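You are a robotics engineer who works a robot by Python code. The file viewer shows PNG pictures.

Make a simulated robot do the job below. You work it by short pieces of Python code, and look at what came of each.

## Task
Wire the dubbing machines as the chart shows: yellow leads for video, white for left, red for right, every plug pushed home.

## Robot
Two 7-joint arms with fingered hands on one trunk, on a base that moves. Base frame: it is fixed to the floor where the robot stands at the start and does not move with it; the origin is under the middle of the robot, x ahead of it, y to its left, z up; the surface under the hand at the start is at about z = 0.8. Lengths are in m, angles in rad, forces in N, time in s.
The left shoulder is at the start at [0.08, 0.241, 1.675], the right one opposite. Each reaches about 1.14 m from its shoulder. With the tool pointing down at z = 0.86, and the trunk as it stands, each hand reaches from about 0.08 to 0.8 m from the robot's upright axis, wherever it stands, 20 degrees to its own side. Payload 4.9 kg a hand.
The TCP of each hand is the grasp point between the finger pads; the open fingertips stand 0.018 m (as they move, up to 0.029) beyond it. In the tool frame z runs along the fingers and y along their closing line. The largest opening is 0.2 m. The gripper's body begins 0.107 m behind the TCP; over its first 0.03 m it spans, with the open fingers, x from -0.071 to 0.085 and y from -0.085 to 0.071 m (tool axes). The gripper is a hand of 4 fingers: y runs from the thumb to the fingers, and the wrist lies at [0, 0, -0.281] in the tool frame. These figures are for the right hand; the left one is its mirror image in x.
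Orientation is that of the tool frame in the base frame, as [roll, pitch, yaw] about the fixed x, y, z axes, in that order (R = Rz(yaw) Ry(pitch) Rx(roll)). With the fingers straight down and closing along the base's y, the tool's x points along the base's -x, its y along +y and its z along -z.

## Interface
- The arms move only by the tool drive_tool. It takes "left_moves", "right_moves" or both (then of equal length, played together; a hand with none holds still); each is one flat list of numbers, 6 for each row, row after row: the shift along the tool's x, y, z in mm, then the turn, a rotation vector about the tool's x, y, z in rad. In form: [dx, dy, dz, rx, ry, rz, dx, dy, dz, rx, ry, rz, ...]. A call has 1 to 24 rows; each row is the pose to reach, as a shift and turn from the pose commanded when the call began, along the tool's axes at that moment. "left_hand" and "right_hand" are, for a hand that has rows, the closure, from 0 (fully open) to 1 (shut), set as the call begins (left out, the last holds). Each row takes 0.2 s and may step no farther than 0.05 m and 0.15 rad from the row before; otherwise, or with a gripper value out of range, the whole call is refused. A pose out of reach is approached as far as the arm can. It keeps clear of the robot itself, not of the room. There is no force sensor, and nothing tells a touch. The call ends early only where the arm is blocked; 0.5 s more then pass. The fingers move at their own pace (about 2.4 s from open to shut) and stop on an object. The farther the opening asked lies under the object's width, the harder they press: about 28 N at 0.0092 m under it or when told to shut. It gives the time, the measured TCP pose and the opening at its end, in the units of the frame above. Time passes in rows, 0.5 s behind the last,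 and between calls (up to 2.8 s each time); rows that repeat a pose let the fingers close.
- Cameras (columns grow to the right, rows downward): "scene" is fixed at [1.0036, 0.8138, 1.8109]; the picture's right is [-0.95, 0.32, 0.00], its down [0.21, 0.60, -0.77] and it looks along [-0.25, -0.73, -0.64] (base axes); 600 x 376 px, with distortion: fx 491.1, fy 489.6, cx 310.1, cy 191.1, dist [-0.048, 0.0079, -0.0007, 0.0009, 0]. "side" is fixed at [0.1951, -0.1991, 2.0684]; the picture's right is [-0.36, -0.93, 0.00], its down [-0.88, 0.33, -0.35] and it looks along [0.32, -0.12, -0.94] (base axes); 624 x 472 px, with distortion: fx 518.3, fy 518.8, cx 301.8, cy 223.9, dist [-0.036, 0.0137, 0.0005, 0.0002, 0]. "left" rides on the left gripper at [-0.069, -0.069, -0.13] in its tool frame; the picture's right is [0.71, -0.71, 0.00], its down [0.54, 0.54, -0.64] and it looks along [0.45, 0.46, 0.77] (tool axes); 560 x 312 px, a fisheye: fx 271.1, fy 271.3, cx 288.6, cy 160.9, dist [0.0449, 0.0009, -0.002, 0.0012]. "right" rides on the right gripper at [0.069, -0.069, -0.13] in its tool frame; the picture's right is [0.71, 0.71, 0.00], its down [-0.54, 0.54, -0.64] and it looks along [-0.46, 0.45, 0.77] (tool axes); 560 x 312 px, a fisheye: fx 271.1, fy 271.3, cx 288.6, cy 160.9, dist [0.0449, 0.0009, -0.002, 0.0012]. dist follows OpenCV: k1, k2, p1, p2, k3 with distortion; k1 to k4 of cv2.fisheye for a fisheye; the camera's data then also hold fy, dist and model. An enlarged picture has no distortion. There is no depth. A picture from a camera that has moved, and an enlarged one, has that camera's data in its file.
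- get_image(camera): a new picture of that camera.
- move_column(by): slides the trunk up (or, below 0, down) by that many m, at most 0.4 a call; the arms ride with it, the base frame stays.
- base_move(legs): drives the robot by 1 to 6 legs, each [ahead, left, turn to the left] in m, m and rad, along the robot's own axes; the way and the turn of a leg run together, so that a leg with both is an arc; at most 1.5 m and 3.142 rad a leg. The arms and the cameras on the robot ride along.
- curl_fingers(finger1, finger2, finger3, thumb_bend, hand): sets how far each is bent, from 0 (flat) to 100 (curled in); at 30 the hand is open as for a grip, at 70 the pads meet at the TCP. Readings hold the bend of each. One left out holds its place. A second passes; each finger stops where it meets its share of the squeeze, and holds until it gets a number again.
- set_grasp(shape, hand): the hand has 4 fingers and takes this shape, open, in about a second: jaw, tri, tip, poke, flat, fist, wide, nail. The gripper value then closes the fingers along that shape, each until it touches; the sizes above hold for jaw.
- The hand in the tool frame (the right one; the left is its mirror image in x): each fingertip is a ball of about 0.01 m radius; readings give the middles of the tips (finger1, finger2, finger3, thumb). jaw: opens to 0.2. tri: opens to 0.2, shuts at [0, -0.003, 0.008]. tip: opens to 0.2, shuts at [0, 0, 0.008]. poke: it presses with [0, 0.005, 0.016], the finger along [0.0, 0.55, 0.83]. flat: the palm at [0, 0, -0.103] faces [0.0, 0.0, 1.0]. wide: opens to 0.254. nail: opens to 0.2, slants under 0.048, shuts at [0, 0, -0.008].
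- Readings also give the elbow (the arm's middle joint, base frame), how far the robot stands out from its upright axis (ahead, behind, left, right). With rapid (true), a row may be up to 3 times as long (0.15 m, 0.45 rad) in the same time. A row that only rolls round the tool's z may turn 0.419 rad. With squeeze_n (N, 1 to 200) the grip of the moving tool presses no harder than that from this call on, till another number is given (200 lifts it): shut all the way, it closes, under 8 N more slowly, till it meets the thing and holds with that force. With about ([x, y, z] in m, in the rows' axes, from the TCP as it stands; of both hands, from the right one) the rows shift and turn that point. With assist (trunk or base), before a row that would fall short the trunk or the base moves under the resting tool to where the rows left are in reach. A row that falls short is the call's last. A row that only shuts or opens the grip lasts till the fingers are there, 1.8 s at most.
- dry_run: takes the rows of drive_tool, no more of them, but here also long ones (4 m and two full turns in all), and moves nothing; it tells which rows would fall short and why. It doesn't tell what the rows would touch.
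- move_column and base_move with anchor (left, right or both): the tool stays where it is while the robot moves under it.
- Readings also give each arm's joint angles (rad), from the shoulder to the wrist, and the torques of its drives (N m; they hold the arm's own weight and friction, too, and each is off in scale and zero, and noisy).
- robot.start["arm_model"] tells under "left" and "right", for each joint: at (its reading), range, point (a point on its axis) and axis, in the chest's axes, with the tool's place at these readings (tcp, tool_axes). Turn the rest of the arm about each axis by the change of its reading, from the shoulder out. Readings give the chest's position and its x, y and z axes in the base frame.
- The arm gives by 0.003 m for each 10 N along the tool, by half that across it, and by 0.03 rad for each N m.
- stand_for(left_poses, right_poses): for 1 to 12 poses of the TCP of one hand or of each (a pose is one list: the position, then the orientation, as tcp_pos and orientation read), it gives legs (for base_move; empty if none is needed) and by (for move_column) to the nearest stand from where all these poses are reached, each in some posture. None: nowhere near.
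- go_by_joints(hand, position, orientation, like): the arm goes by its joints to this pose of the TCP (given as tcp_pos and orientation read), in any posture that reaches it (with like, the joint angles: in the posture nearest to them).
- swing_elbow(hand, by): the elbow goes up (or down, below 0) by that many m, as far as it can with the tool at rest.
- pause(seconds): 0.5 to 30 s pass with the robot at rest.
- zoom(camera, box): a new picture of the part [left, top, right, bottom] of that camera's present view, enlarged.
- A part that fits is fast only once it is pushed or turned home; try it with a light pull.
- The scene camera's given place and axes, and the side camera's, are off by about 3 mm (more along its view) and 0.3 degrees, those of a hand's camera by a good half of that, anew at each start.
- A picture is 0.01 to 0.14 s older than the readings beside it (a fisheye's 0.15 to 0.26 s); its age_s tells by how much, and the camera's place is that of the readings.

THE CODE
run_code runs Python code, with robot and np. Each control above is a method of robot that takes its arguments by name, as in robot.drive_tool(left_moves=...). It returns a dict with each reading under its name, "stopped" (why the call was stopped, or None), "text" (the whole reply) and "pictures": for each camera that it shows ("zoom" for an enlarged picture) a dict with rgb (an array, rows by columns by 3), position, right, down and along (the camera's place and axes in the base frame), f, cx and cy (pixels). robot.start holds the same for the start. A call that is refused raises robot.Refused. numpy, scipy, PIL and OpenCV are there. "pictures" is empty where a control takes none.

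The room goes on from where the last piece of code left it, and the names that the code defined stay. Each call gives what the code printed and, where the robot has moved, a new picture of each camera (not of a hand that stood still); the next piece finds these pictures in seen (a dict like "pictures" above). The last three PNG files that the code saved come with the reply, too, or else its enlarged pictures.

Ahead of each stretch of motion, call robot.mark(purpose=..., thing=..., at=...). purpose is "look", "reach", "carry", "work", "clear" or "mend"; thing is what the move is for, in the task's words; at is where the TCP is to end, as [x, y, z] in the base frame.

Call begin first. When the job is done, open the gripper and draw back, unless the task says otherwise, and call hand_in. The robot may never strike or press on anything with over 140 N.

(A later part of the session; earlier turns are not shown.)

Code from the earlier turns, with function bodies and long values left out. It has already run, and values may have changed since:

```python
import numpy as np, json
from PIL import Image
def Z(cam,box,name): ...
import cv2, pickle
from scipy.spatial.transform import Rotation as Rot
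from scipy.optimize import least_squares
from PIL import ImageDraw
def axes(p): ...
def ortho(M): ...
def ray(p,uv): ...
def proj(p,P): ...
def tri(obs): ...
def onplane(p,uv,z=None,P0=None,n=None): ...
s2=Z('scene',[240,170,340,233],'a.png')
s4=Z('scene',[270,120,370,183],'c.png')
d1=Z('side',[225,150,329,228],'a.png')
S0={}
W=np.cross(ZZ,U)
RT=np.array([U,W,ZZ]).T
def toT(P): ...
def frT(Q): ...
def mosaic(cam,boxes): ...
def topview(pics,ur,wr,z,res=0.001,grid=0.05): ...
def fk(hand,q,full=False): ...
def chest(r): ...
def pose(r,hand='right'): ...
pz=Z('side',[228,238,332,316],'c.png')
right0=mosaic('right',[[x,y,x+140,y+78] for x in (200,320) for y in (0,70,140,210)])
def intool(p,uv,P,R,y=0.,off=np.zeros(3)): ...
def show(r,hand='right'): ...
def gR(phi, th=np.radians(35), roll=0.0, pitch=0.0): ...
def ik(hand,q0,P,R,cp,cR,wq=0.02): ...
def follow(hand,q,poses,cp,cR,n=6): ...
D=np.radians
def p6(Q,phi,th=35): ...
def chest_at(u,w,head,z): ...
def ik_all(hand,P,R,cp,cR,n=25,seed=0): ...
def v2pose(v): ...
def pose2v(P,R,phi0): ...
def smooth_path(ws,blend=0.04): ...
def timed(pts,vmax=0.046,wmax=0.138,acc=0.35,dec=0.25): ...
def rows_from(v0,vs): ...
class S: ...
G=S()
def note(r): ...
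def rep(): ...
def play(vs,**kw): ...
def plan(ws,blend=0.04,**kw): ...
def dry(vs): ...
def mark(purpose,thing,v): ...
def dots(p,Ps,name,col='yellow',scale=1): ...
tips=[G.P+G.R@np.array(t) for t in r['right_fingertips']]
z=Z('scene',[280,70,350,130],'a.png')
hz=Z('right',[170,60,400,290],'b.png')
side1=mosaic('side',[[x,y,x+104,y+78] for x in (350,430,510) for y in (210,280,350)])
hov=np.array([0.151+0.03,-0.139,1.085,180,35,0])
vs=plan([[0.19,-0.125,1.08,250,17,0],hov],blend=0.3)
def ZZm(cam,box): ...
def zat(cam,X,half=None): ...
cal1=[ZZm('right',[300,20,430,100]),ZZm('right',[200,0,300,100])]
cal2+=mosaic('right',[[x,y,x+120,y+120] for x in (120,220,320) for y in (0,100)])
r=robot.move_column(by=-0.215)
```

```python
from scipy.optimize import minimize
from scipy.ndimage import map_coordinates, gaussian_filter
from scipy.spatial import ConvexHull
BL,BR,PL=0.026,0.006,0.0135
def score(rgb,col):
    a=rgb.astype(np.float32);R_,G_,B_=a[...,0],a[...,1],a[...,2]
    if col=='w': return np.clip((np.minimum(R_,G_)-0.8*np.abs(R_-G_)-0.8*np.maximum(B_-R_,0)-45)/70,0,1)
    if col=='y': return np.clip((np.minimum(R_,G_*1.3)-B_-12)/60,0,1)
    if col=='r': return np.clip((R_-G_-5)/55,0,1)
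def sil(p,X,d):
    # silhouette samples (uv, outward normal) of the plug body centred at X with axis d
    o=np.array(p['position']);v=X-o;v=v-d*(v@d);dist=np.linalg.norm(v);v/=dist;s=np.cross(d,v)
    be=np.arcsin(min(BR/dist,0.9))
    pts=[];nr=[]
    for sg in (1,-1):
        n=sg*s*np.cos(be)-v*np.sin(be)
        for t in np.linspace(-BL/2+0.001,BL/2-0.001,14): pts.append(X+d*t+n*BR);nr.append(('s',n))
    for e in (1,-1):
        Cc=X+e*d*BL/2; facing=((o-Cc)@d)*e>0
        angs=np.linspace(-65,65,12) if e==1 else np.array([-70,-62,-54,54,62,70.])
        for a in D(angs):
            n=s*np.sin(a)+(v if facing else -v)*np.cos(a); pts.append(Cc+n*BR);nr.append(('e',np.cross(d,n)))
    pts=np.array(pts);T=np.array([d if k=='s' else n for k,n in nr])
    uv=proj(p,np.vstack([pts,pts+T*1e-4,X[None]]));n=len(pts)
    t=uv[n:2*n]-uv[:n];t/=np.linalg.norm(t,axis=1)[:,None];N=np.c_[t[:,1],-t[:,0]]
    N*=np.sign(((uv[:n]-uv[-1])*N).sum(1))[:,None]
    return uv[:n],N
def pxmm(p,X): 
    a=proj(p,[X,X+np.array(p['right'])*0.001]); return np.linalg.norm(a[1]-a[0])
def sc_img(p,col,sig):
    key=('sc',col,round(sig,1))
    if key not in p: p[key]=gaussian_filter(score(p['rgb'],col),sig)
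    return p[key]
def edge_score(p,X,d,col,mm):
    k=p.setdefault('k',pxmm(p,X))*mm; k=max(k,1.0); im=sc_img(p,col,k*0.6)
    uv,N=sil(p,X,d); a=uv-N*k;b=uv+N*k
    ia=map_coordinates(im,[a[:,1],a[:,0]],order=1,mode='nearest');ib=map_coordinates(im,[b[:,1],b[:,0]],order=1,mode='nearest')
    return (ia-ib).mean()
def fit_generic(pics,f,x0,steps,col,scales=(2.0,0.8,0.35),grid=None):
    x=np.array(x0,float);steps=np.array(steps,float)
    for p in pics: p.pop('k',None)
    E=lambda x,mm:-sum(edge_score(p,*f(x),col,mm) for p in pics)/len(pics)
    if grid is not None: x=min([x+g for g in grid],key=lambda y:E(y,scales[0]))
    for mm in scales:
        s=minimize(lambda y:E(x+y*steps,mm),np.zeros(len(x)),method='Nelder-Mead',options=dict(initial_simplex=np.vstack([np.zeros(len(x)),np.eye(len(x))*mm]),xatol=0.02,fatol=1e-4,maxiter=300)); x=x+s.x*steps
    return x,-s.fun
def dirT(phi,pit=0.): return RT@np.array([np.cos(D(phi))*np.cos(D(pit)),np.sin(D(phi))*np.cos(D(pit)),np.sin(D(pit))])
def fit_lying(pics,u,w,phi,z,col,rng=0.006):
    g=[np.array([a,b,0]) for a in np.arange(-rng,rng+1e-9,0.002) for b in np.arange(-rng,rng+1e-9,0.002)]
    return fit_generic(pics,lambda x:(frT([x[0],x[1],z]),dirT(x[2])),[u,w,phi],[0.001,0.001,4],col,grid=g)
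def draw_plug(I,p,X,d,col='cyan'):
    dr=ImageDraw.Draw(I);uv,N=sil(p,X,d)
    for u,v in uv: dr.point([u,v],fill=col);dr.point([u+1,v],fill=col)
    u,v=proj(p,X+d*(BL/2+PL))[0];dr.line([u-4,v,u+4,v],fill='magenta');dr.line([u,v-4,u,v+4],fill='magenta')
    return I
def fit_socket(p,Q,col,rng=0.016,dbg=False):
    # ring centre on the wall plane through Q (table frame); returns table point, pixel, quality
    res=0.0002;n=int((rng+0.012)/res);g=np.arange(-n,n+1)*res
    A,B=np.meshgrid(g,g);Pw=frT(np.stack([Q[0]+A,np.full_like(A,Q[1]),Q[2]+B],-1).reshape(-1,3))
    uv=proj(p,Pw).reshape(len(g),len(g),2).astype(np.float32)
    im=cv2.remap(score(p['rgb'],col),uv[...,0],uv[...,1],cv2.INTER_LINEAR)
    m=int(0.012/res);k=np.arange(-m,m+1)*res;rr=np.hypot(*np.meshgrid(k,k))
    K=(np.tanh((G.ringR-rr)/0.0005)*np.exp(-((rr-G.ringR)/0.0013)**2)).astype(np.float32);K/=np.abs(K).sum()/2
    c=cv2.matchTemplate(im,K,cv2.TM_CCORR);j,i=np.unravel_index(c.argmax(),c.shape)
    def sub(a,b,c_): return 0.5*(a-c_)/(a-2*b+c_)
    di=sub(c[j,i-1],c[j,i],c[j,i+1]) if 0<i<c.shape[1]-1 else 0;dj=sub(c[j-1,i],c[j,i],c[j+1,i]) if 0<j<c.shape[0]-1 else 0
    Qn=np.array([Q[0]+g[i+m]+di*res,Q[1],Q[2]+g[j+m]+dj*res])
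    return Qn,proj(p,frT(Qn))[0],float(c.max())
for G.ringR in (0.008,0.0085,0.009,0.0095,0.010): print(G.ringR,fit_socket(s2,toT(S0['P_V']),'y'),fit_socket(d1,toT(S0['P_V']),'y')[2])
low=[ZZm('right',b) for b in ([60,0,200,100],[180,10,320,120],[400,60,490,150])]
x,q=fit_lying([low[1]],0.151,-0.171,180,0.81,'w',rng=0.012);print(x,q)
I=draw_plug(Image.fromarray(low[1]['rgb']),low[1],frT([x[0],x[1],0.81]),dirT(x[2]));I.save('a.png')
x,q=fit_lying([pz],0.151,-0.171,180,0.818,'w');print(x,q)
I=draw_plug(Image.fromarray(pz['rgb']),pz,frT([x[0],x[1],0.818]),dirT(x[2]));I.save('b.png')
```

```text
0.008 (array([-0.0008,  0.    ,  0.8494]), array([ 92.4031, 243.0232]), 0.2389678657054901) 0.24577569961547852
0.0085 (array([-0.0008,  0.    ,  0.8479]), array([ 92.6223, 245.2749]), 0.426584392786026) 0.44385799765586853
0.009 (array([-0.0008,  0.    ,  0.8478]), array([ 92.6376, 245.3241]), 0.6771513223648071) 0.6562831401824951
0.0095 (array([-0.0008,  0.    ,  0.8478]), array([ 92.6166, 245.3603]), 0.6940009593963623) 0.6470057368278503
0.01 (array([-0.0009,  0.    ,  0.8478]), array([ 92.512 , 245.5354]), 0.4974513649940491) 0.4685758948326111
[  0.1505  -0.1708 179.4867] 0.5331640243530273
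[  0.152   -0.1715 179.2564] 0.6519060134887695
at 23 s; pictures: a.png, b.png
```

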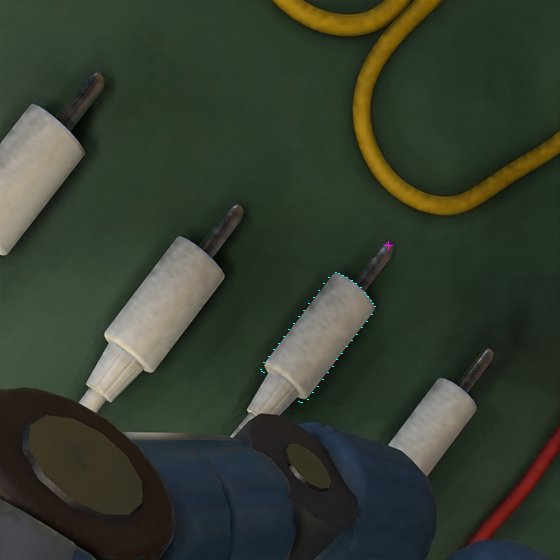

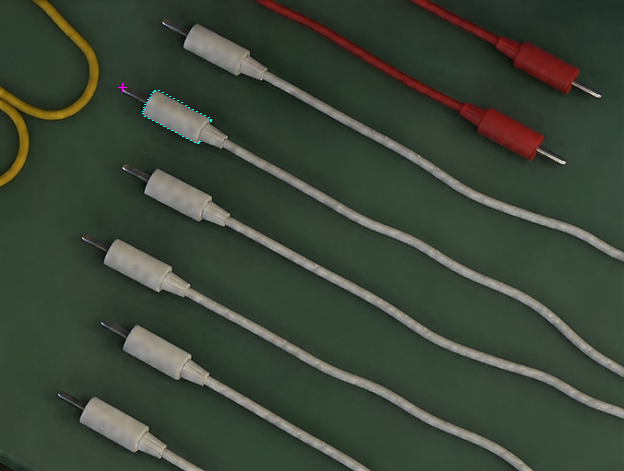

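```python
G.ringR=0.00925
SU={'P_V':0,'P_L':0.036,'P_R':0.072,'SI_V':0.1548,'SI_L':0.1908,'SI_R':0.2268,'SA_V':0.289,'SA_L':0.325,'SA_R':0.361,'SB_V':0.423,'SB_L':0.459,'SB_R':0.495,'M_V':0.4333,'RA_V':0.576,'RA_L':0.612,'RA_R':0.648,'RB_V':0.576,'RB_L':0.612,'RB_R':0.648,'RO_V':0.743}
UP=lambda k:k[:2] in('M_','RA','RO')
COL={'V':'y','L':'w','R':'r'}
PLG={'Y1f':(-0.21,-0.067,178),'Y1n':(-0.213,-0.101,178),'Y2f':(-0.178,-0.133,176),'Y2n':(-0.18,-0.167,176),'Y3f':(-0.195,-0.2,180),'Y3n':(-0.185,-0.229,180),'Y4f':(-0.24,-0.267,186),'Y4n':(-0.247,-0.303,188),
'W1f':(0.152,-0.138,180),'W1n':(0.152,-0.1715,180),'W2f':(0.169,-0.2,180),'W2n':(0.168,-0.234,180),'W3f':(0.194,-0.262,180),'W3n':(0.192,-0.296,180),
'R1f':(0.279,-0.079,0),'R1n':(0.279,-0.112,0),'R2f':(0.781,-0.094,13),'R2n':(0.79,-0.127,13),'R3f':(0.53,-0.258,177),'R3n':(0.529,-0.292,177)}
def inside(p,X,m=25):
    if (X-np.array(p['position']))@np.array(p['along'])<0.02: return False
    u,v=proj(p,X)[0];h,w=p['rgb'].shape[:2];return m<u<w-m and m<v<h-m
sideN=mosaic('side',[[x,y,x+104,y+78] for x,y in [(80,150),(80,200),(225,150),(310,190),(225,260),(380,210),(440,240),(460,310),(340,330)]])
sceneN=mosaic('scene',[[x,y,x+100,y+63] for x,y in [(215,240),(230,275),(240,170),(270,120),(290,90),(320,70),(300,165),(360,95)]])
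sets=[('scene',None,sceneN+[s2,s4]),('side',None,sideN+[pz,d1]),('right',0,right0),('right',1,cal1),('right',2,cal2[1:]),('right',3,low)]
OBS=[]
for cam,pi,pics in sets:
    zt,zs=(0.818,0.849) if cam!='right' else (0.81,0.84)
    for p in pics:
        for k,u in SU.items():
            Q=np.array([u,0,zs+0.09*UP(k)])
            if not inside(p,frT(Q)): continue
            v=frT(Q)-p['position']; 
            if v@W/np.linalg.norm(v)<0.2: continue
            Qn,uv,q=fit_socket(p,Q,COL[k[-1]],rng=0.012)
            if q>0.42: OBS.append(dict(cam=cam,pi=pi,p=p,uv=uv,k=k,q=q,est=Qn))
        for k,(u,w,ph) in PLG.items():
            if not inside(p,frT([u,w,zt]),40): continue
            x,q=fit_lying([p],u,w,ph,zt,k[0].lower(),rng=0.006)
            if q>0.4: OBS.append(dict(cam=cam,pi=pi,p=p,uv=proj(p,frT([x[0],x[1],zt]))[0],k=k,q=q,est=x))
for cam,pi,_ in sets: print(cam,pi,[(o['k'],round(o['q'],2)) for o in OBS if o['cam']==cam and o['pi']==pi])
Image.new('RGB',(8,8)).save('a.png')
```

```text
scene None [('Y1f', np.float64(0.55)), ('Y1n', np.float64(0.54)), ('Y2f', np.float64(0.54)), ('Y2n', np.float64(0.55)), ('Y3f', np.float64(0.54)), ('Y3n', np.float64(0.55)), ('Y3f', np.float64(0.55)), ('Y3n', np.float64(0.56)), ('Y4f', np.float64(0.57)), ('Y4n', np.float64(0.59)), ('P_V', 0.67), ('P_L', 0.63), ('P_R', 0.61), ('SI_V', 0.55), ('SI_L', 0.5), ('SI_L', 0.52), ('SI_R', 0.49), ('SA_V', 0.47), ('SA_L', 0.47), ('SA_R', 0.43), ('M_V', 0.51), ('M_V', 0.51), ('R2f', np.float64(0.69)), ('R2n', np.float64(0.59)), ('R2f', np.float64(0.7)), ('R2n', np.float64(0.59)), ('P_V', 0.72), ('P_L', 0.75), ('P_R', 0.66), ('SI_V', 0.63), ('SI_L', 0.65), ('R1f', np.float64(0.59)), ('R1n', np.float64(0.63)), ('SI_L', 0.65), ('SI_R', 0.62), ('SA_V', 0.46), ('SB_V', 0.58), ('SB_L', 0.61),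 ('SB_R', 0.56)]
side None [('Y1f', np.float64(0.7)), ('Y1n', np.float64(0.71)), ('Y2f', np.float64(0.7)), ('Y2n', np.float64(0.71)), ('Y3f', np.float64(0.72)), ('Y3n', np.float64(0.72)), ('Y4f', np.float64(0.7)), ('Y3f', np.float64(0.72)), ('Y3n', np.float64(0.71)), ('Y4f', np.float64(0.71)), ('Y4n', np.float64(0.7)), ('P_V', 0.61), ('P_L', 0.64), ('P_R', 0.58), ('SI_V', 0.51), ('SI_L', 0.47), ('SI_R', 0.64), ('SI_R', 0.63), ('SA_V', 0.49), ('SA_R', 0.66), ('SB_V', 0.61), ('SB_L', 0.64), ('M_V', 0.68), ('W2f', np.float64(0.67)), ('W2n', np.float64(0.67)), ('W3f', np.float64(0.69)), ('W3n', np.float64(0.64)), ('SB_V', 0.6), ('SB_L', 0.64), ('SB_R', 0.69), ('M_V', 0.67), ('RA_V', 0.73), ('RA_L', 0.77), ('RB_V', 0.71), ('RB_L', 0.74), ('RA_V', 0.73), ('RA_L', 0.77), ('RA_R', 0.69), ('RB_L', 0.73), ('RB_R', 0.67), ('RO_V', 0.66), ('R2f', np.float64(0.69)), ('R2n', np.float64(0.69)), ('R3f', np.float64(0.7)), ('R3n', np.float64(0.7)), ('W1f', np.float64(0.61)), ('W1n', np.float64(0.65)), ('W2f', np.float64(0.7)), ('W2n', np.float64(0.7)), ('W3f', np.float64(0.71)), ('W3n', np.float64(0.72)), ('R1f', np.float64(0.58)), ('R1n', np.float64(0.62)), ('P_V', 0.68), ('P_L', 0.72), ('P_R', 0.64), ('SI_V', 0.58), ('SI_L', 0.6), ('SI_R', 0.61)]
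right 0 [('M_V', 0.61), ('M_V', 0.63), ('R1f', np.float64(0.59)), ('R1n', np.float64(0.62)), ('W1f', np.float64(0.58)), ('W1n', np.float64(0.65)), ('R1f', np.float64(0.57)), ('R1n', np.float64(0.61)), ('Y1f', np.float64(0.71)), ('Y1n', np.float64(0.7)), ('Y2f', np.float64(0.7)), ('Y2n', np.float64(0.69)), ('Y3f', np.float64(0.62)), ('Y3n', np.float64(0.49)), ('W1f', np.float64(0.64)), ('W1n', np.float64(0.69)), ('R3f', np.float64(0.71)), ('W2f', np.float64(0.75)), ('W2n', np.float64(0.73)), ('W3f', np.float64(0.72)), ('W3n', np.float64(0.73)), ('W2n', np.float64(0.68))]
right 1 [('W1f', np.float64(0.69)), ('W1n', np.float64(0.71)), ('W2f', np.float64(0.73)), ('W2n', np.float64(0.67)), ('W3f', np.float64(0.65)), ('W3n', np.float64(0.67)), ('SI_R', 0.63)]
right 2 [('W1n', np.float64(0.78)), ('W2f', np.float64(0.78)), ('W2n', np.float64(0.76)), ('W3f', np.float64(0.76)), ('W3n', np.float64(0.71)), ('R1f', np.float64(0.68)), ('R1n', np.float64(0.44)), ('P_L', 0.76), ('P_R', 0.71), ('P_R', 0.74), ('P_V', 0.68), ('P_L', 0.73), ('P_R', 0.66), ('P_R', 0.68)]
right 3 [('W2n', np.float64(0.64)), ('W3f', np.float64(0.64)), ('W3n', np.float64(0.62)), ('W1f', np.float64(0.48)), ('W1n', np.float64(0.53)), ('W2f', np.float64(0.64)), ('P_V', 0.8), ('P_L', 0.77), ('P_R', 0.8)]
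at 23 s; pictures: a.png
```

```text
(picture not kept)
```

```python
CAL={c:np.zeros(6) for c in('scene','side','right')}
def apply(p,d,e=None):
    # d: shift (camera axes) and turn (camera axes); e: extra pose error in the base frame
    A=ortho(axes(p)); q={k:v for k,v in p.items() if isinstance(k,str) and k!='k'}
    pos=np.array(p['position'])+A.T@d[:3]; M=A.T@Rot.from_rotvec(d[3:]).as_matrix()
    if e is not None: pos=pos+e[:3]; M=Rot.from_rotvec(e[3:]).as_matrix()@M
    q['position']=pos;q['right'],q['down'],q['along']=M.T; return q
SK=list(SU)
def run_ba(OBS,verbose=True):
    pk=sorted({o['k'] for o in OBS if o['k'] not in SU}); pis=sorted({o['pi'] for o in OBS if o['pi'] is not None})
    groups=['P_','SI','SA','SB','M_','RA','RB','RO']
    x0=np.r_[np.zeros(18),np.zeros(6*len(pis)),[0,0,0.84,0.93,0.93,0.81,0.036],np.zeros(len(groups)),np.zeros(2*len(pk))]
    pk0={k:next(o['est'] for o in OBS if o['k']==k) for k in pk}
    def unpack(x):
        cal={c:x[6*i:6*i+6] for i,c in enumerate(('scene','side','right'))};i=18
        pe={pi:x[i+6*j:i+6*j+6] for j,pi in enumerate(pis)};i+=6*len(pis)
        w0,sl,zl,zu,zm,zp,sp=x[i:i+7];i+=7;gu=dict(zip(groups,x[i:i+len(groups)]));i+=len(groups)
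        pts={}
        for k in SK:
            g=k[:2];u=SU[g+'V' if g[1]=='_' else g+'_V']+gu[g]+sp*'VLR'.index(k[-1])
            pts[k]=np.array([u,w0+sl*(u-0.35),zm if g=='M_' else zu if UP(k) else zl])
        for j,k in enumerate(pk): pts[k]=np.array([pk0[k][0]+x[i+2*j],pk0[k][1]+x[i+2*j+1],zp])
        return cal,pe,pts,(w0,sl,zl,zu,zm,zp,sp)
    bypic={}
    for o in OBS: bypic.setdefault(id(o['p']),[]).append(o)
    def res(x,parts=False):
        cal,pe,pts,_=unpack(x);out=[];info=[]
        for os_ in bypic.values():
            o=os_[0];p=apply(o['p'],cal[o['cam']],pe.get(o['pi']))
            X=frT(np.array([pts[o['k']] for o in os_]));dist=(X-p['position'])@p['along']
            e=(proj(p,X)-np.array([o['uv'] for o in os_]))*dist[:,None]/p['f']*1000
            out.append(e.ravel()/0.3);info+=[(o['cam'],o['pi'],o['k'],np.linalg.norm(ee)) for o,ee in zip(os_,e)]
        if parts: return info
        for c in cal: 
            s=0.6 if c=='right' else 1; out.append(cal[c]/(s*np.array([.003,.003,.005,.005,.005,.005])))
        for e in pe.values(): out.append(e/np.array([.0007]*3+[.001]*3))
        return np.concatenate(out)
    s=least_squares(res,x0,x_scale=0.001,loss='soft_l1',f_scale=2.0,max_nfev=25)
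    cal,pe,pts,gl=unpack(s.x)
    if verbose:
        for c in cal: print(c,np.round(cal[c][:3]*1000,1),np.round(np.degrees(cal[c][3:]),2))
        for k in pe: print(' pose',k,np.round(pe[k][:3]*1000,1),np.round(np.degrees(pe[k][3:]),2))
        print('w0,slope,zlow,zup,zmon,zplug,spacing',np.round(gl,4))
        info=res(s.x,True);print('rms',np.sqrt(np.mean([i[3]**2 for i in info])),'worst',[(i[0],i[1],i[2],round(i[3],2)) for i in sorted(info,key=lambda i:-i[3])[:6]])
    return cal,pts,gl
CAL,PTS,GL=run_ba(OBS)
for k,v in PTS.items(): print(k,v, '' if k in SU else np.round([o['est'][2] for o in OBS if o['k']==k],0))
```

```text
scene [-0.6 -1.9  1.7] [-0.44 -0.07 -0.03]
side [0.2 0.6 3. ] [-0.04 -0.01  0.08]
right [0.3 0.2 0.4] [-0.07 -0.08 -0.05]
 pose 0 [-0.6 -0.1 -0.9] [ 0.01  0.01 -0.04]
 pose 1 [0.5 0.2 1. ] [ 0.04 -0.02 -0.06]
 pose 2 [ 0.5  0.1 -0.2] [-0.01 -0.03  0.27]
 pose 3 [-0.5 -0.1  0.1] [ 0.    0.02 -0.  ]
w0,slope,zlow,zup,zmon,zplug,spacing [0.0037 0.0027 0.8355 0.9257 0.9257 0.8056 0.0361]
rms 0.15988103739774634 worst [('right', 0, 'Y3n', np.float64(0.94)), ('scene', None, 'R2n', np.float64(0.63)), ('right', 0, 'Y3f', np.float64(0.6)), ('scene', None, 'R2f', np.float64(0.52)), ('side', None, 'R2n', np.float64(0.51)), ('scene', None, 'R2n', np.float64(0.41))]
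P_V [-0.0022  0.0028  0.8355] 
P_L [0.0338 0.0029 0.8355] 
P_R [0.0699 0.003  0.8355] 
SI_V [0.153  0.0032 0.8355] 
SI_L [0.189  0.0033 0.8355] 
SI_R [0.2251 0.0034 0.8355] 
SA_V [0.2881 0.0036 0.8355] 
SA_L [0.3242 0.0037 0.8355] 
SA_R [0.3602 0.0038 0.8355] 
SB_V [0.4235 0.0039 0.8355] 
SB_L [0.4595 0.004  0.8355] 
SB_R [0.4956 0.0041 0.8355] 
M_V [0.4343 0.004  0.9257] 
RA_V [0.5785 0.0043 0.9257] 
RA_L [0.6145 0.0044 0.9257] 
RA_R [0.6506 0.0045 0.9257] 
RB_V [0.5786 0.0043 0.8355] 
RB_L [0.6147 0.0044 0.8355] 
RB_R [0.6507 0.0045 0.8355] 
RO_V [0.7352 0.0048 0.9257] 
R1f [ 0.2779 -0.0775  0.8056] [-1. -2. -2. -2. -2.]
R1n [ 0.278  -0.1105  0.8056] [-1. -1. -1. -1. -2.]
R2f [ 0.7836 -0.0928  0.8056] [14. 15. 14.]
R2n [ 0.791  -0.1262  0.8056] [12. 14. 14.]
R3f [ 0.5309 -0.258   0.8056] [177. 176.]
R3n [ 0.529  -0.2921  0.8056] [177.]
W1f [ 0.1505 -0.1358  0.8056] [179. 180. 179. 179. 179.]
W1n [ 0.1501 -0.1699  0.8056] [179. 180. 179. 179. 179. 180.]
W2f [ 0.1675 -0.1991  0.8056] [180. 180. 180. 180. 180. 180.]
W2n [ 0.1675 -0.2331  0.8056] [180. 180. 180. 181. 180. 180. 180.]
W3f [ 0.1926 -0.2612  0.8056] [179. 179. 179. 179. 179. 179.]
W3n [ 0.1919 -0.2952  0.8056] [179. 179. 179. 179. 179. 179.]
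Y1f [-0.2145 -0.0667  0.8056] [176. 176. 176.]
Y1n [-0.2169 -0.1003  0.8056] [176. 176. 176.]
Y2f [-0.1809 -0.1322  0.8056] [175. 175. 175.]
Y2n [-0.1835 -0.166   0.8056] [176. 175. 175.]
Y3f [-0.1984 -0.1993  0.8056] [180. 181. 180. 180. 178.]
Y3n [-0.189  -0.2282  0.8056] [179. 179. 179. 179. 178.]
Y4f [-0.2436 -0.2666  0.8056] [185. 185. 185.]
Y4n [-0.2519 -0.302   0.8056] [188. 188.]
at 23 s; pictures: none, as the robot has not moved
```

```python
def curl(**kw):
    r=robot.curl_fingers(hand='right',**kw); note(r); print('t',r['clock'],'bend',r['right_bend'],'tips',r['right_fingertips'],r['stopped']); return r
r=curl(finger2=66.3,thumb_bend=65)
Image.new('RGB',(8,8)).save('a.png')
```

```text
t 23.4 bend [100.0, 66.0, 85.0, 65.0] tips [[-0.0254, -0.0001, -0.0583], [0.0003, 0.019, 0.0079], [0.0149, -0.0007, -0.021], [-0.0005, -0.0177, 0.0045]] None
at 23 s; pictures: scene, side, a.png
```

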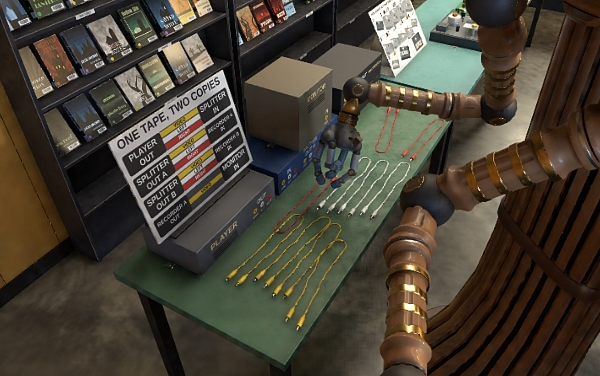

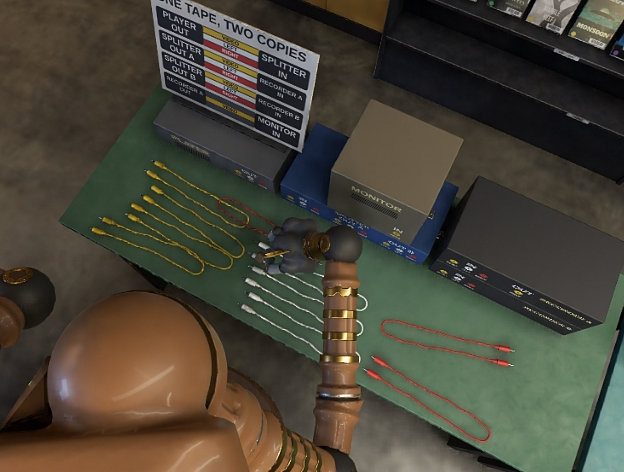

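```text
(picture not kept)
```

```python
def cz(cam,box): 
    return apply(ZZm(cam,box),CAL[cam])
def zc(cam,X,half=None,cal=True):
    p=zat(cam,X,half); return apply(p,CAL[cam])
h=cz('right',[150,50,310,210]); 
tips=[G.P+G.R@np.array(t) for t in r['right_fingertips']]
dots(h,tips,'a.png')
z=zc('scene',G.P+np.array([0,0,0.02]),(40,25)); dots(z,tips,'b.png')
```

```text
at 23 s; pictures: a.png, b.png
```

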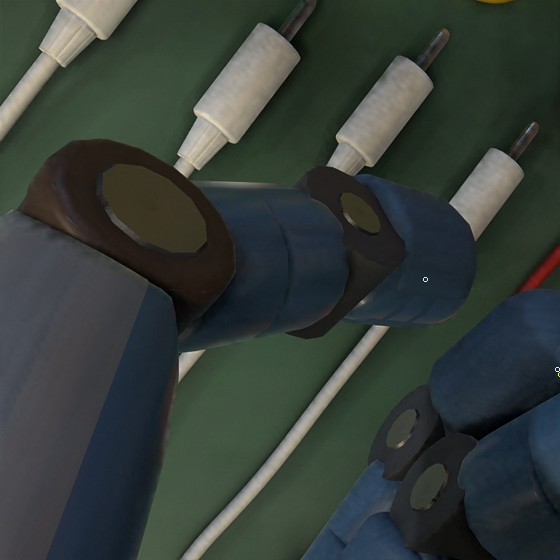

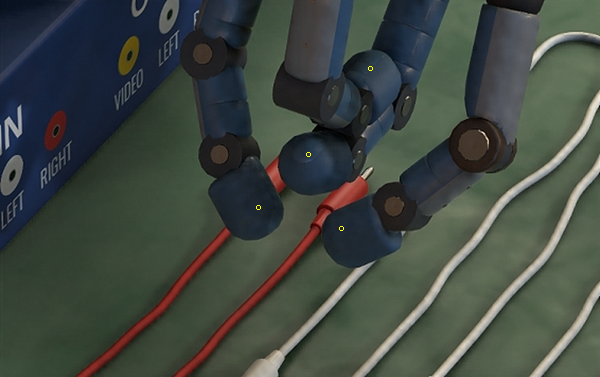

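```python
def T_(X): return G.R.T@(X-G.P)
for nm,a,b in [('thumbPIP',(153,207),(476,144)),('thumbDIP',(361,212),(394,207))]:
    X,e=tri([(h,a),(z,b)]);print(nm,T_(X),e)
for nm,uv,x in [('f2PIP',(203,54),0.0125),('f2DIP',(220,154),0.0115)]:
    print(nm,T_(onplane(z,uv,P0=G.P+G.R[:,0]*x,n=G.R[:,0])))
def toolview(p,axis,c,ar,br,res=0.0001,grid=0.005,P=None,R=None):
    # picture laid on a tool plane: axis 0: x=c (shows y right, z down); axis 1: y=c (shows x right, z down)
    P=G.P if P is None else P;R=G.R if R is None else R
    a=np.arange(ar[0],ar[1],res);b=np.arange(br[0],br[1],res);A,B=np.meshgrid(a,b);Cc=np.full_like(A,c)
    L=np.stack([Cc,A,B] if axis==0 else [A,Cc,B],-1).reshape(-1,3)
    uv=proj(p,P+L@R.T).reshape(len(b),len(a),2).astype(np.float32)
    I=Image.fromarray(cv2.remap(np.ascontiguousarray(p['rgb']),uv[...,0],uv[...,1],cv2.INTER_LINEAR));d=ImageDraw.Draw(I)
    for x in np.arange(np.ceil(ar[0]/grid)*grid,ar[1],grid):
        i=(x-ar[0])/res;d.text((i,0),'%d'%round(x*1000),fill='white')
        for y in np.arange(np.ceil(br[0]/grid)*grid,br[1],grid):
            j=(y-br[0])/res;d.line([i-2,j,i+2,j],fill='cyan');d.line([i,j-2,i,j+2],fill='cyan')
    for y in np.arange(np.ceil(br[0]/grid)*grid,br[1],grid): d.text((0,(y-br[0])/res-5),'%d'%round(y*1000),fill='white')
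    return I
print('view dir in tool',G.R.T@(G.P-z['position'])/np.linalg.norm(G.P-z['position']))
z2=dict(z);z2['rgb']=np.clip(z['rgb'].astype(float)*1.8,0,255).astype(np.uint8)
toolview(z2,0,0,(-0.06,0.06),(-0.05,0.03),res=0.000125).save('a.png')
```

```text
thumbPIP [ 0.0112 -0.065  -0.0463] [0.77, 0.77]
thumbDIP [ 0.0098 -0.0398 -0.012 ] [0.51, 0.51]
f2PIP [ 0.0125  0.0568 -0.0455]
f2DIP [ 0.0115  0.0374 -0.0091]
view dir in tool [-0.9268  0.3574  0.1151]
at 23 s; pictures: a.png
```

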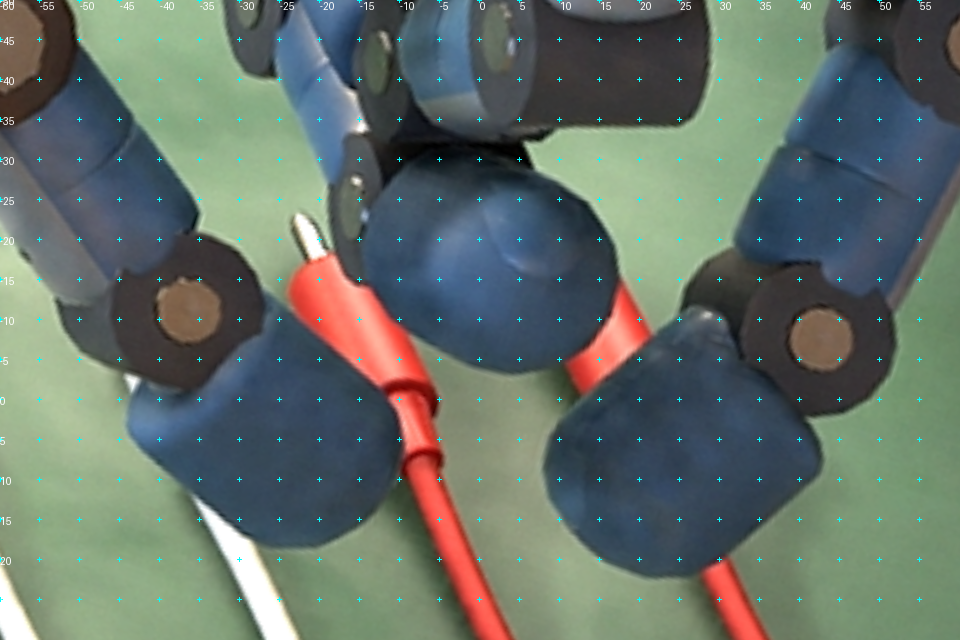

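```python
Pc,Rc=v2pose(G.c)
G.beta=D(6.5); G.cp=np.array([0,0.0005,0.0055])
def Rb(): return Rot.from_rotvec([G.beta,0,0]).as_matrix()
def v2pose(v):
    R=gR(D(v[3]),D(v[4]),D(v[5]))@Rb().T; return frT(v[:3])-R@G.cp,R
def pose2v(P,R,phi0):
    Rp=R@Rb()
    s=least_squares(lambda a: Rot.from_matrix(gR(D(a[0]),D(a[1]),D(a[2]))@Rp.T).as_rotvec(),[phi0,30,0]); return np.r_[toT(P+R@G.cp),s.x]
G.c=pose2v(Pc,Rc,180); note(G.r); rep()
ZP=0.8056; ZT=0.7996; BACK=0.004; TH=35
def Fv(phi): return np.array([np.cos(D(phi)),np.sin(D(phi)),0])
def hover_of(u,w,phi): return np.r_[np.array([u,w,ZP+0.045])-Fv(phi)*0.04,phi,TH,0]
def off(): return (G.m-G.c)
u,w,_=PTS['R3n']; hv=hover_of(u,w,177)-np.r_[off()[:3],0,0,0]
vs=plan([hv]); o=dry(vs)
if 'every row' in o['text']:
    mark('reach','red lead plug',hv); play(vs)
def look_lying(u,w,phi,col,cams=('right',),rng=0.006,z=None,save=True):
    z=ZP if z is None else z; X=frT([u,w,z]); out={};ims=[]
    for cam in cams:
        p=zc(cam,X); x,q=fit_lying([p],u,w,phi,z,col,rng); out[cam]=(x,q,p); print(cam,np.round(x,4),round(q,2))
        ims.append(crop(draw_plug(Image.fromarray(p['rgb']),p,frT([x[0],x[1],z]),dirT(x[2])),p,frT([x[0],x[1],z])))
    if save: strip(ims).save('a.png')
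    return out
def crop(I,p,X,mm=45,n=330):
    u,v=proj(p,X)[0];h=pxmm(p,X)*mm/1.0*0.75
    return I.crop([int(u-h),int(v-h),int(u+h),int(v+h)]).resize((n,n),Image.LANCZOS)
def strip(ims):
    I=Image.new('RGB',(sum(i.width for i in ims),max(i.height for i in ims)));x=0
    for i in ims: I.paste(i,(x,0));x+=i.width
    return I
L=look_lying(u,w,177,'r',('right','side','scene'))
```

```text
t 23.4 stopped None | cmd [ 0.1824 -0.1385  0.872 ] [183.7  35.2   5.3] | meas-cmd mm [ 1.7 -0.6  1.2] deg [ 0.11 -0.11  0.03]
  tips [0.0003, 0.019, 0.0079] [-0.0005, -0.0177, 0.0045] q [-0.44, -0.614, 1.014, 2.096, 1.065, -1.443, 0.456] tau [0.24, -8.23, 7.39, 10.59, 1.1, 0.56, 0.08] elbow [ 0.51 -0.52  1.08] chest z 1.4607
13 rows: every row is in reach
right fingertips at the last pose, as now bent (base frame): [[0.139, -0.439, 0.885], [0.2, -0.424, 0.848], [0.183, -0.409, 0.878], [0.177, -0.395, 0.848]]
t 26.9 stopped None | cmd [ 0.5673 -0.2936  0.8494] [177.  35.   0.] | meas-cmd mm [ 1.2 -1.2 -0.2] deg [ 0.05  0.12 -0.19]
  tips [0.0003, 0.019, 0.0079] [-0.0005, -0.0177, 0.0045] q [0.037, -0.915, 1.213, 1.758, 1.468, -1.518, -0.37] tau [0.25, -20.12, 11.36, 7.69, 1.14, -0.16, 0.14] elbow [ 0.55 -0.7   1.18] chest z 1.4598
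right [  0.5275  -0.2909 176.5541] 0.82
side [  0.529   -0.2921 176.4909] 0.68
scene [  0.5295  -0.2919 176.7573] 0.55
at 27 s; pictures: scene, right, side, a.png
```

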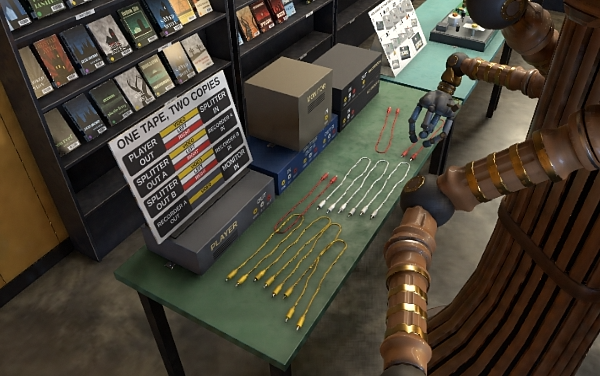

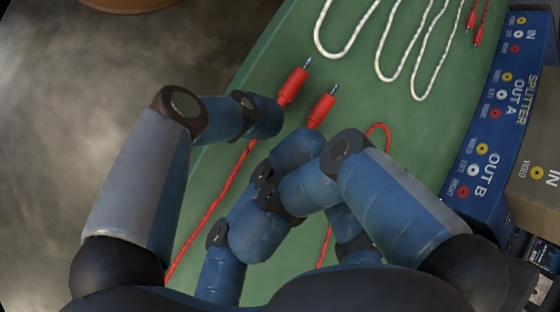

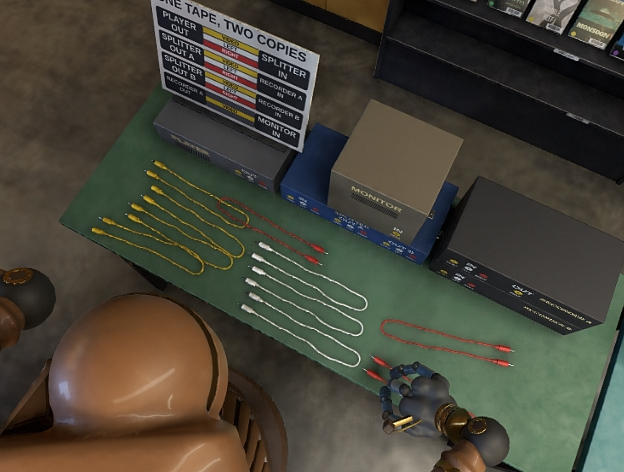

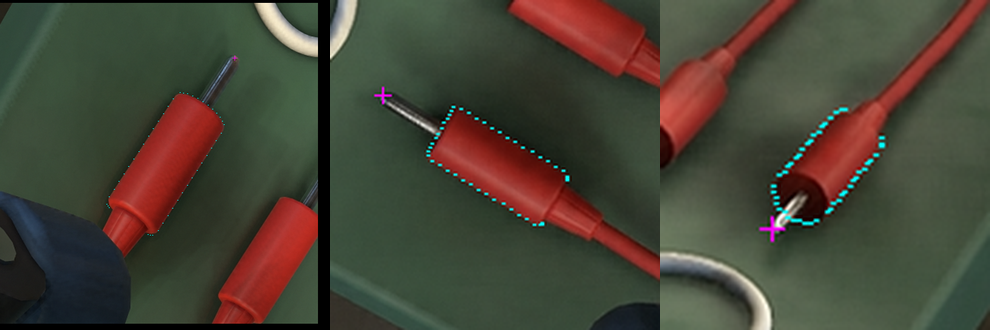

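```python
G.used=set()
def locate(extra=(),verbose=True,maxn=6):
    # true hand pose from the hand camera: free sockets and the given lying plugs (u,w,phi,col)
    base=apply(robot.get_image(camera='right')['pictures']['right'],CAL['right']);obs=[]
    cand=[]
    for k in SU:
        if k in G.used: continue
        X=frT(PTS[k]);v=X-base['position']
        if inside(base,X,12) and v@W/np.linalg.norm(v)>0.22 and np.linalg.norm(v)<0.5: cand.append((np.linalg.norm(v),k))
    for _,k in sorted(cand):
        if len(obs)>=maxn: break
        X=frT(PTS[k]);u,v=proj(base,X)[0];u=min(max(u,35),525);v=min(max(v,35),277)
        p=cz('right',[u-35,v-35,u+35,v+35])
        Qn,uv,q=fit_socket(p,PTS[k],COL[k[-1]],rng=0.007)
        if q>0.6: obs.append((p,uv,X,k))
    for (u,w,ph,col) in extra:
        X=frT([u,w,ZP]);p=zc('right',X);x,q=fit_lying([p],u,w,ph,ZP,col,0.004)
        if q>0.4: obs.append((p,proj(p,frT([x[0],x[1],ZP]))[0],X,'plug'))
    def res(e):
        Re=Rot.from_rotvec(e[3:]).as_matrix();out=[e[:3]/0.001,e[3:]/0.0015]
        for p,uv,X,k in obs:
            Xl=G.P+Re.T@(X-G.P-e[:3]);dist=(Xl-p['position'])@p['along']
            out.append((proj(p,Xl)[0]-uv)*dist/p['f']/0.00025)
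        return np.concatenate(out)
    s=least_squares(res,np.zeros(6),x_scale=0.001,loss='soft_l1',f_scale=2);e=s.x
    G.tP=G.P+e[:3];G.tR=Rot.from_rotvec(e[3:]).as_matrix()@G.R;G.t=pose2v(G.tP,G.tR,G.c[3]);G.e=e
    if verbose: print('locate',[o[3] for o in obs],'true-meas',np.round((G.t-G.m)[:3]*1000,1),'true-cmd',np.round((G.t-G.c)[:3]*1000,1),np.round((G.t-G.c)[3:],2),'res mm',np.round(np.abs(s.fun[6:]).max()*0.25,2) if obs else None)
    return G.t
locate([(0.5291,-0.2921,176.6,'r'),(*PTS['R3f'][:2],176.5,'r')])
Image.new('RGB',(8,8)).save('a.png')
```

```text
locate ['M_V', 'SB_R', 'SB_L', 'SB_V', 'SA_R', 'SA_L', 'plug', 'plug'] true-meas [ 1.6 -1.5  0.6] true-cmd [ 2.9 -2.7  0.4] [-0.06  0.09 -0.26] res mm 0.15
at 27 s; pictures: a.png
```

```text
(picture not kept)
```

```python
def descend(u,w,phi,thing,dz=0.0103,th=TH,roll=0.,back=BACK):
    tg=np.r_[np.array([u,w,ZT+dz])-Fv(phi)*back,phi,th,roll]; c=tg-(G.t-G.c)
    mark('reach',thing,c)
    play(plan([c+np.array([0,0,0.02,0,0,0]),c],blend=0.015,vmax=0.02,dec=0.12))
descend(0.5291,-0.2921,176.6,'red lead plug')
locate([(*PTS['R3f'][:2],176.5,'r')]); print(G.t)
X=frT([0.5291,-0.2921,ZP])
strip([Image.fromarray(zc(c,X)['rgb']) for c in('right','scene')]).save('a.png')
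```

```text
t 29.2 stopped None | cmd [ 0.5302 -0.2897  0.8095] [176.7  34.9   0.3] | meas-cmd mm [3.4 0.9 2.3] deg [-0.07  0.1  -0.13]
  tips [0.0015, 0.018, 0.0068] [-0.0003, -0.013, -0.0007] q [0.066, -0.866, 1.127, 1.759, 1.398, -1.463, -0.353] tau [0.17, -17.25, 7.76, 5.99, 0.09, 0.05, 0.13] elbow [ 0.53 -0.7   1.16] chest z 1.4586
locate ['SB_R', 'SB_L', 'SB_V', 'SA_R', 'SA_L', 'SA_V'] true-meas [ 2.2 -0.5 -1.9] true-cmd [5.6 0.4 0.5] [-0.12  0.04 -0.08] res mm 0.06
[  0.5359  -0.2893   0.81   176.5411  34.9559   0.1861]
at 29 s; pictures: scene, right, side, a.png
```

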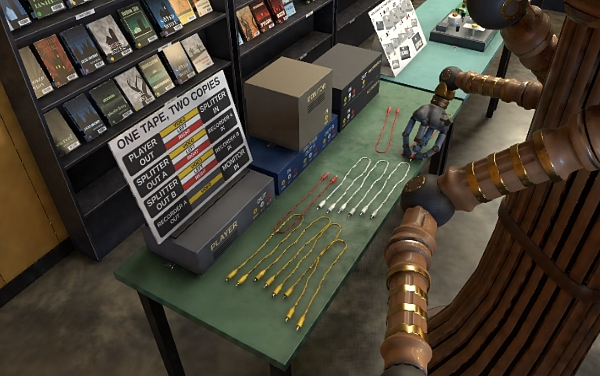

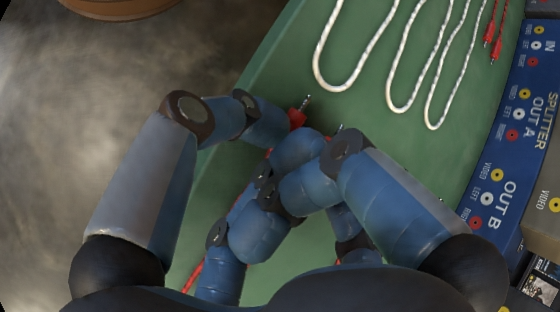

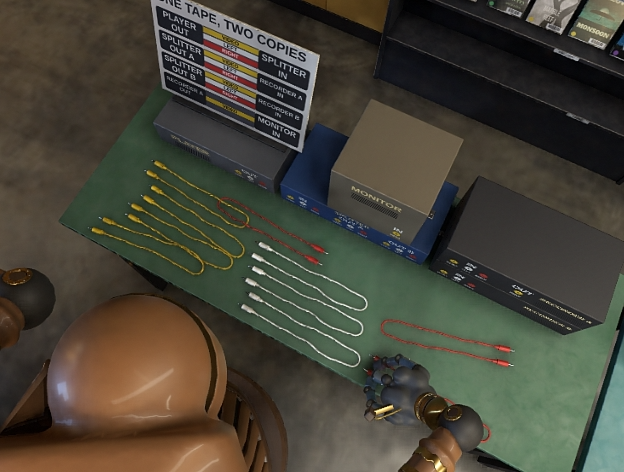

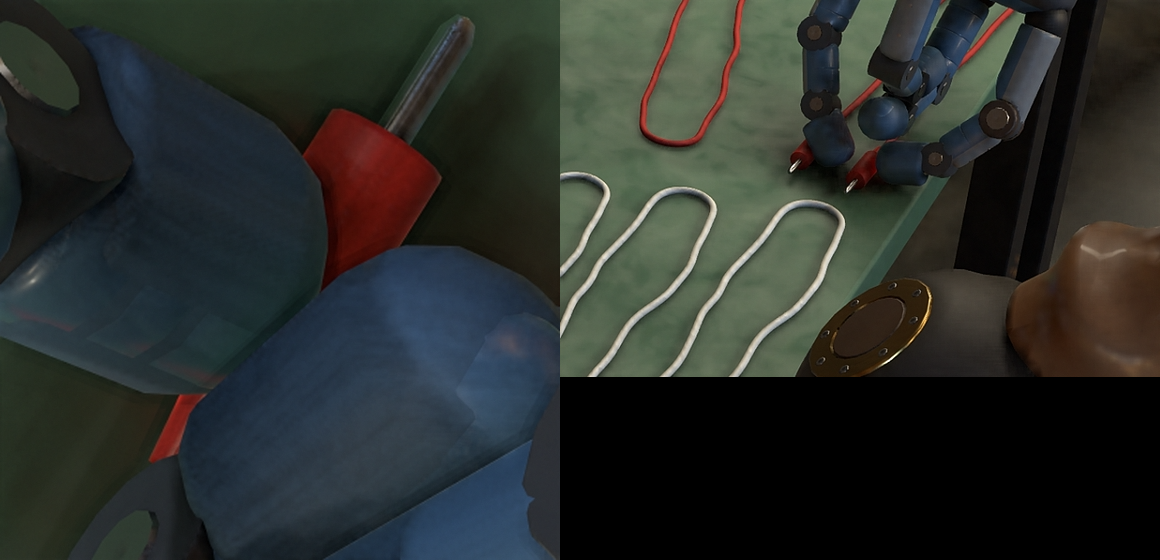

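```python
h=cz('right',[150,60,330,220]); z=zc('scene',X+np.array([0,0,0.01]),(40,25))
tips=[G.P+G.R@np.array(t) for t in G.r['right_fingertips']]
print(G.r['right_bend'],G.r['right_fingertips'])
dots(h,tips,'a.png'); z2=dict(z);z2['rgb']=np.clip(z['rgb'].astype(float)*1.6,0,255).astype(np.uint8)
dots(z2,[G.tP+G.tR@np.array(t) for t in G.r['right_fingertips']],'b.png')
for k,(u,w,ph) in {'n':(0.5291,-0.2921,176.6),'f':(0.5309,-0.258,176.5)}.items():
    print(k,fit_lying([z],u,w,ph,ZP,'r'))
```

```text
[100.0, 67.0, 85.0, 69.0] [[-0.0254, -0.0001, -0.0583], [0.0015, 0.018, 0.0068], [0.0149, -0.0007, -0.021], [-0.0003, -0.013, -0.0007]]
n (array([  0.5295,  -0.2919, 176.1108]), np.float64(0.3349805474281311))
f (array([  0.5317,  -0.2564, 176.3249]), np.float64(0.22472451627254486))
at 29 s; pictures: a.png, b.png
```

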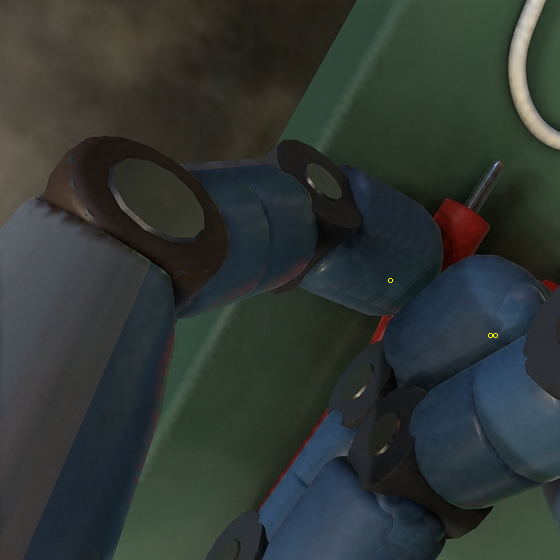

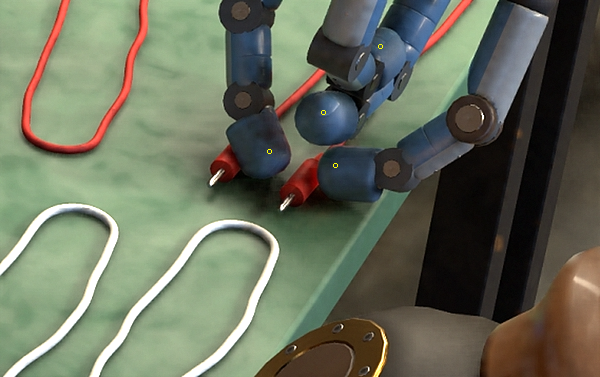

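```python
def capin(p,uv,x,P,R): return R.T@(onplane(p,uv,P0=P+R[:,0]*x,n=R[:,0])-P)
for nm,a,b,x in [('thumbPIP',(155,199),(469,119),0.0112),('thumbDIP',(323,181),(394,169),0.0098)]:
    L=capin(h,a,x,G.P,G.R);print(nm,L,capin(z,b,x,G.tP,G.tR),'T',toT(G.tP+G.tR@(L*[0,1,1])))
for nm,b,x in [('f2PIP',(241,11),0.0112),('f2DIP',(245,101),0.0105)]:
    L=capin(z,b,x,G.tP,G.tR);print(nm,L,'T',toT(G.tP+G.tR@(L*[0,1,1])))
for t in G.r['right_fingertips']: print(toT(G.tP+G.tR@np.array(t)))
toolview(z2,0,0,(-0.07,0.06),(-0.05,0.03),res=0.000125,P=G.tP,R=G.tR).save('a.png')
print(G.r['text'])
```

```text
thumbPIP [ 0.0112 -0.0615 -0.0432] [ 0.0112 -0.0618 -0.0462] T [ 0.5555 -0.3576  0.8441]
thumbDIP [ 0.0098 -0.0385 -0.0056] [ 0.0098 -0.0408 -0.0113] T [ 0.5372 -0.3294  0.8155]
f2PIP [ 0.0112  0.0575 -0.0466] T [ 0.5723 -0.2405  0.8575]
f2DIP [ 0.0105  0.0368 -0.0099] T [ 0.5491 -0.2557  0.8258]
[ 0.5924 -0.3004  0.8474]
[ 0.5361 -0.2717  0.8113]
[ 0.5384 -0.2936  0.84  ]
[ 0.5379 -0.3035  0.8137]
clock: 29.2
left_tcp_pos: [0.7764, 0.5392, 0.8888]
left_orientation: [3.139, -0.001, 3.138]
left_width: 0.1999
left_shape: jaw
left_bend: [30.0, 30.0, 30.0, 30.0]
left_fingertips: [[-0.1099, -0.0003, 0.0076], [0.0007, 0.1104, 0.0081], [0.1101, -0.0002, 0.0076], [-0.0001, -0.1099, 0.0075]]
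left_joint angles: [-0.815, 0.888, 1.724, 1.85, -0.878, -1.63, 0.503]
left_joint torques: [-0.79, 20.76, -10.95, 7.35, 0.24, -0.03, 0.06]
left_elbow: [0.5485, 0.1916, 1.1726]
right_tcp_pos: [0.2146, -0.3916, 0.8163]
right_orientation: [3.031, -0.611, 0.658]
right_width: 0.049
right_shape: fingers
right_bend: [100.0, 67.0, 85.0, 69.0]
right_fingertips: [[-0.0254, -0.0001, -0.0583], [0.0015, 0.018, 0.0068], [0.0149, -0.0007, -0.021], [-0.0003, -0.013, -0.0007]]
right_joint angles: [0.066, -0.866, 1.127, 1.759, 1.398, -1.463, -0.353]
right_joint torques: [0.17, -17.25, 7.76, 5.99, 0.09, 0.05, 0.13]
right_elbow: [-0.0499, -0.0793, 1.1555]
right joints allow a turn about the tool's z of: [3.491, -2.618]
trunk travel left (down, up): [-0.478, 0.362]
robot x, y, heading: [0.2032, 0.1704, -0.002]
stands out: [0.694, 0.34, 0.486, 0.693]
chest position: [0.2031, 0.1749, 1.4586]
chest axes: [[1.0, -0.0021, -0.0009], [0.0021, 1.0, 0.0008], [0.0009, -0.0008, 1.0]]
at 29 s; pictures: a.png
```

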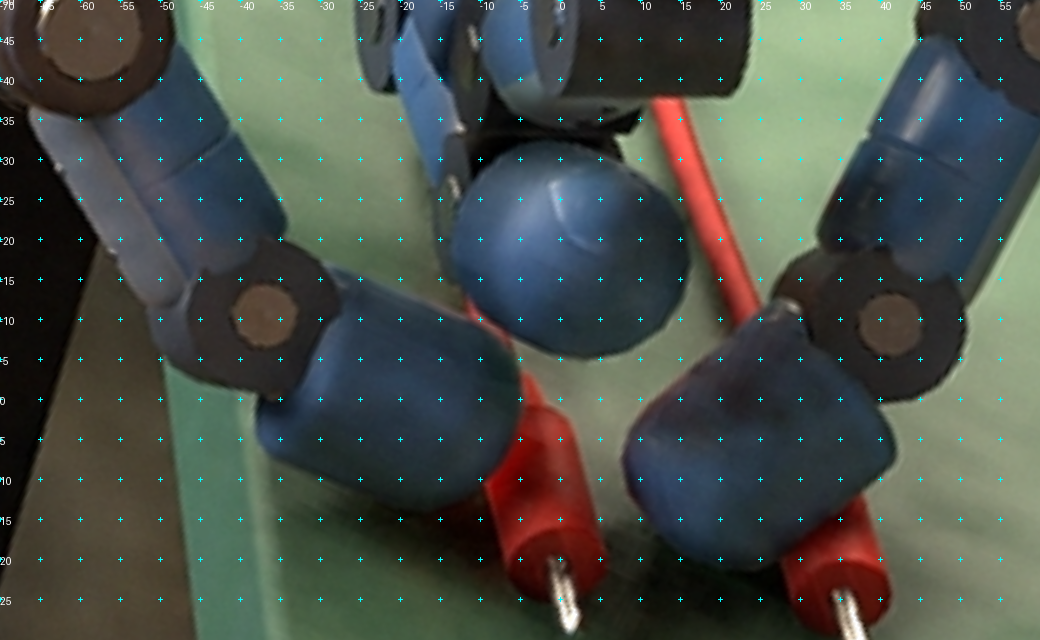

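```python
def fixp(p):
    q={k:v for k,v in p.items() if isinstance(k,str) and k!='k'}; Re=G.tR@G.R.T
    q['position']=G.tP+Re@(p['position']-G.P)
    for k in('right','down','along'): q[k]=Re@p[k]
    return q
ht=fixp(h)
print(fit_lying([ht],0.5291,-0.2921,176.6,ZP,'r'))
print('pin tip',toT(onplane(ht,(500,162),z=ZP)),'expected',np.array([0.5291,-0.2921,ZP])+Fv(176.6)*0.0265)
for nm,a,b in [('thumbPIP',(155,199),(469,119)),('thumbDIP',(323,181),(394,169))]:
    X_,e=tri([(ht,a),(z,b)]);print(nm,G.tR.T@(X_-G.tP),e)
Image.new('RGB',(8,8)).save('a.png')
```

```text
(array([  0.5288,  -0.292 , 175.5487]), np.float64(0.2887935936450958))
pin tip [ 0.502  -0.2901  0.8056] expected [ 0.5026 -0.2905  0.8056]
thumbPIP [ 0.0132 -0.062  -0.0462] [0.23, 0.23]
thumbDIP [ 0.0126 -0.0408 -0.0115] [0.76, 0.76]
at 29 s; pictures: a.png
```

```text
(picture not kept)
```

```python
tg=np.r_[np.array([0.529,-0.2921,ZT+0.0115])-Fv(176.3)*BACK,176.3,TH,0]
c=G.c+(tg-G.t); mark('reach','red lead plug',c)
play([G.c+(c-G.c)*0.5+np.array([0,0,0.0015,0,0,0]),c])
locate(); print(G.t,G.r['right_bend'])
for t in G.r['right_fingertips'][1::2]: print(toT(G.tP+G.tR@np.array(t)))
def bright(p,k=1.6):
    q={a:b for a,b in p.items() if isinstance(a,str)};q['rgb']=np.clip(p['rgb'].astype(float)*k,0,255).astype(np.uint8);return q
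z=zc('scene',X+np.array([0,0,0.01]),(40,25))
toolview(bright(z),0,0,(-0.06,0.05),(-0.03,0.03),res=0.00015,P=G.tP,R=G.tR).save('a.png')
```

```text
t 30.3 stopped None | cmd [ 0.5273 -0.2927  0.8106] [176.4  35.    0.1] | meas-cmd mm [ 1.5 -0.2  3.5] deg [ 0.2   0.11 -0.55]
  tips [-0.002, 0.0221, 0.0085] [-0.0002, -0.013, -0.0038] q [0.086, -0.869, 1.119, 1.773, 1.401, -1.459, -0.36] tau [-0.21, -15.98, 6.38, 4.91, -0.51, -0.19, 0.17] elbow [ 0.53 -0.7   1.16] chest z 1.4595
locate ['SB_L', 'SB_V', 'SA_R', 'SA_L', 'SA_V'] true-meas [ 0.8 -0.7 -0. ] true-cmd [ 2.3 -1.   3.5] [ 0.21  0.1  -0.56] res mm 0.15
[  0.5297  -0.2937   0.8142 176.6282  35.0547  -0.4777] [100.0, 65.0, 85.0, 66.0]
[ 0.5323 -0.272   0.8128]
[ 0.5334 -0.3084  0.8203]
at 30 s; pictures: scene, right, side, a.png
```

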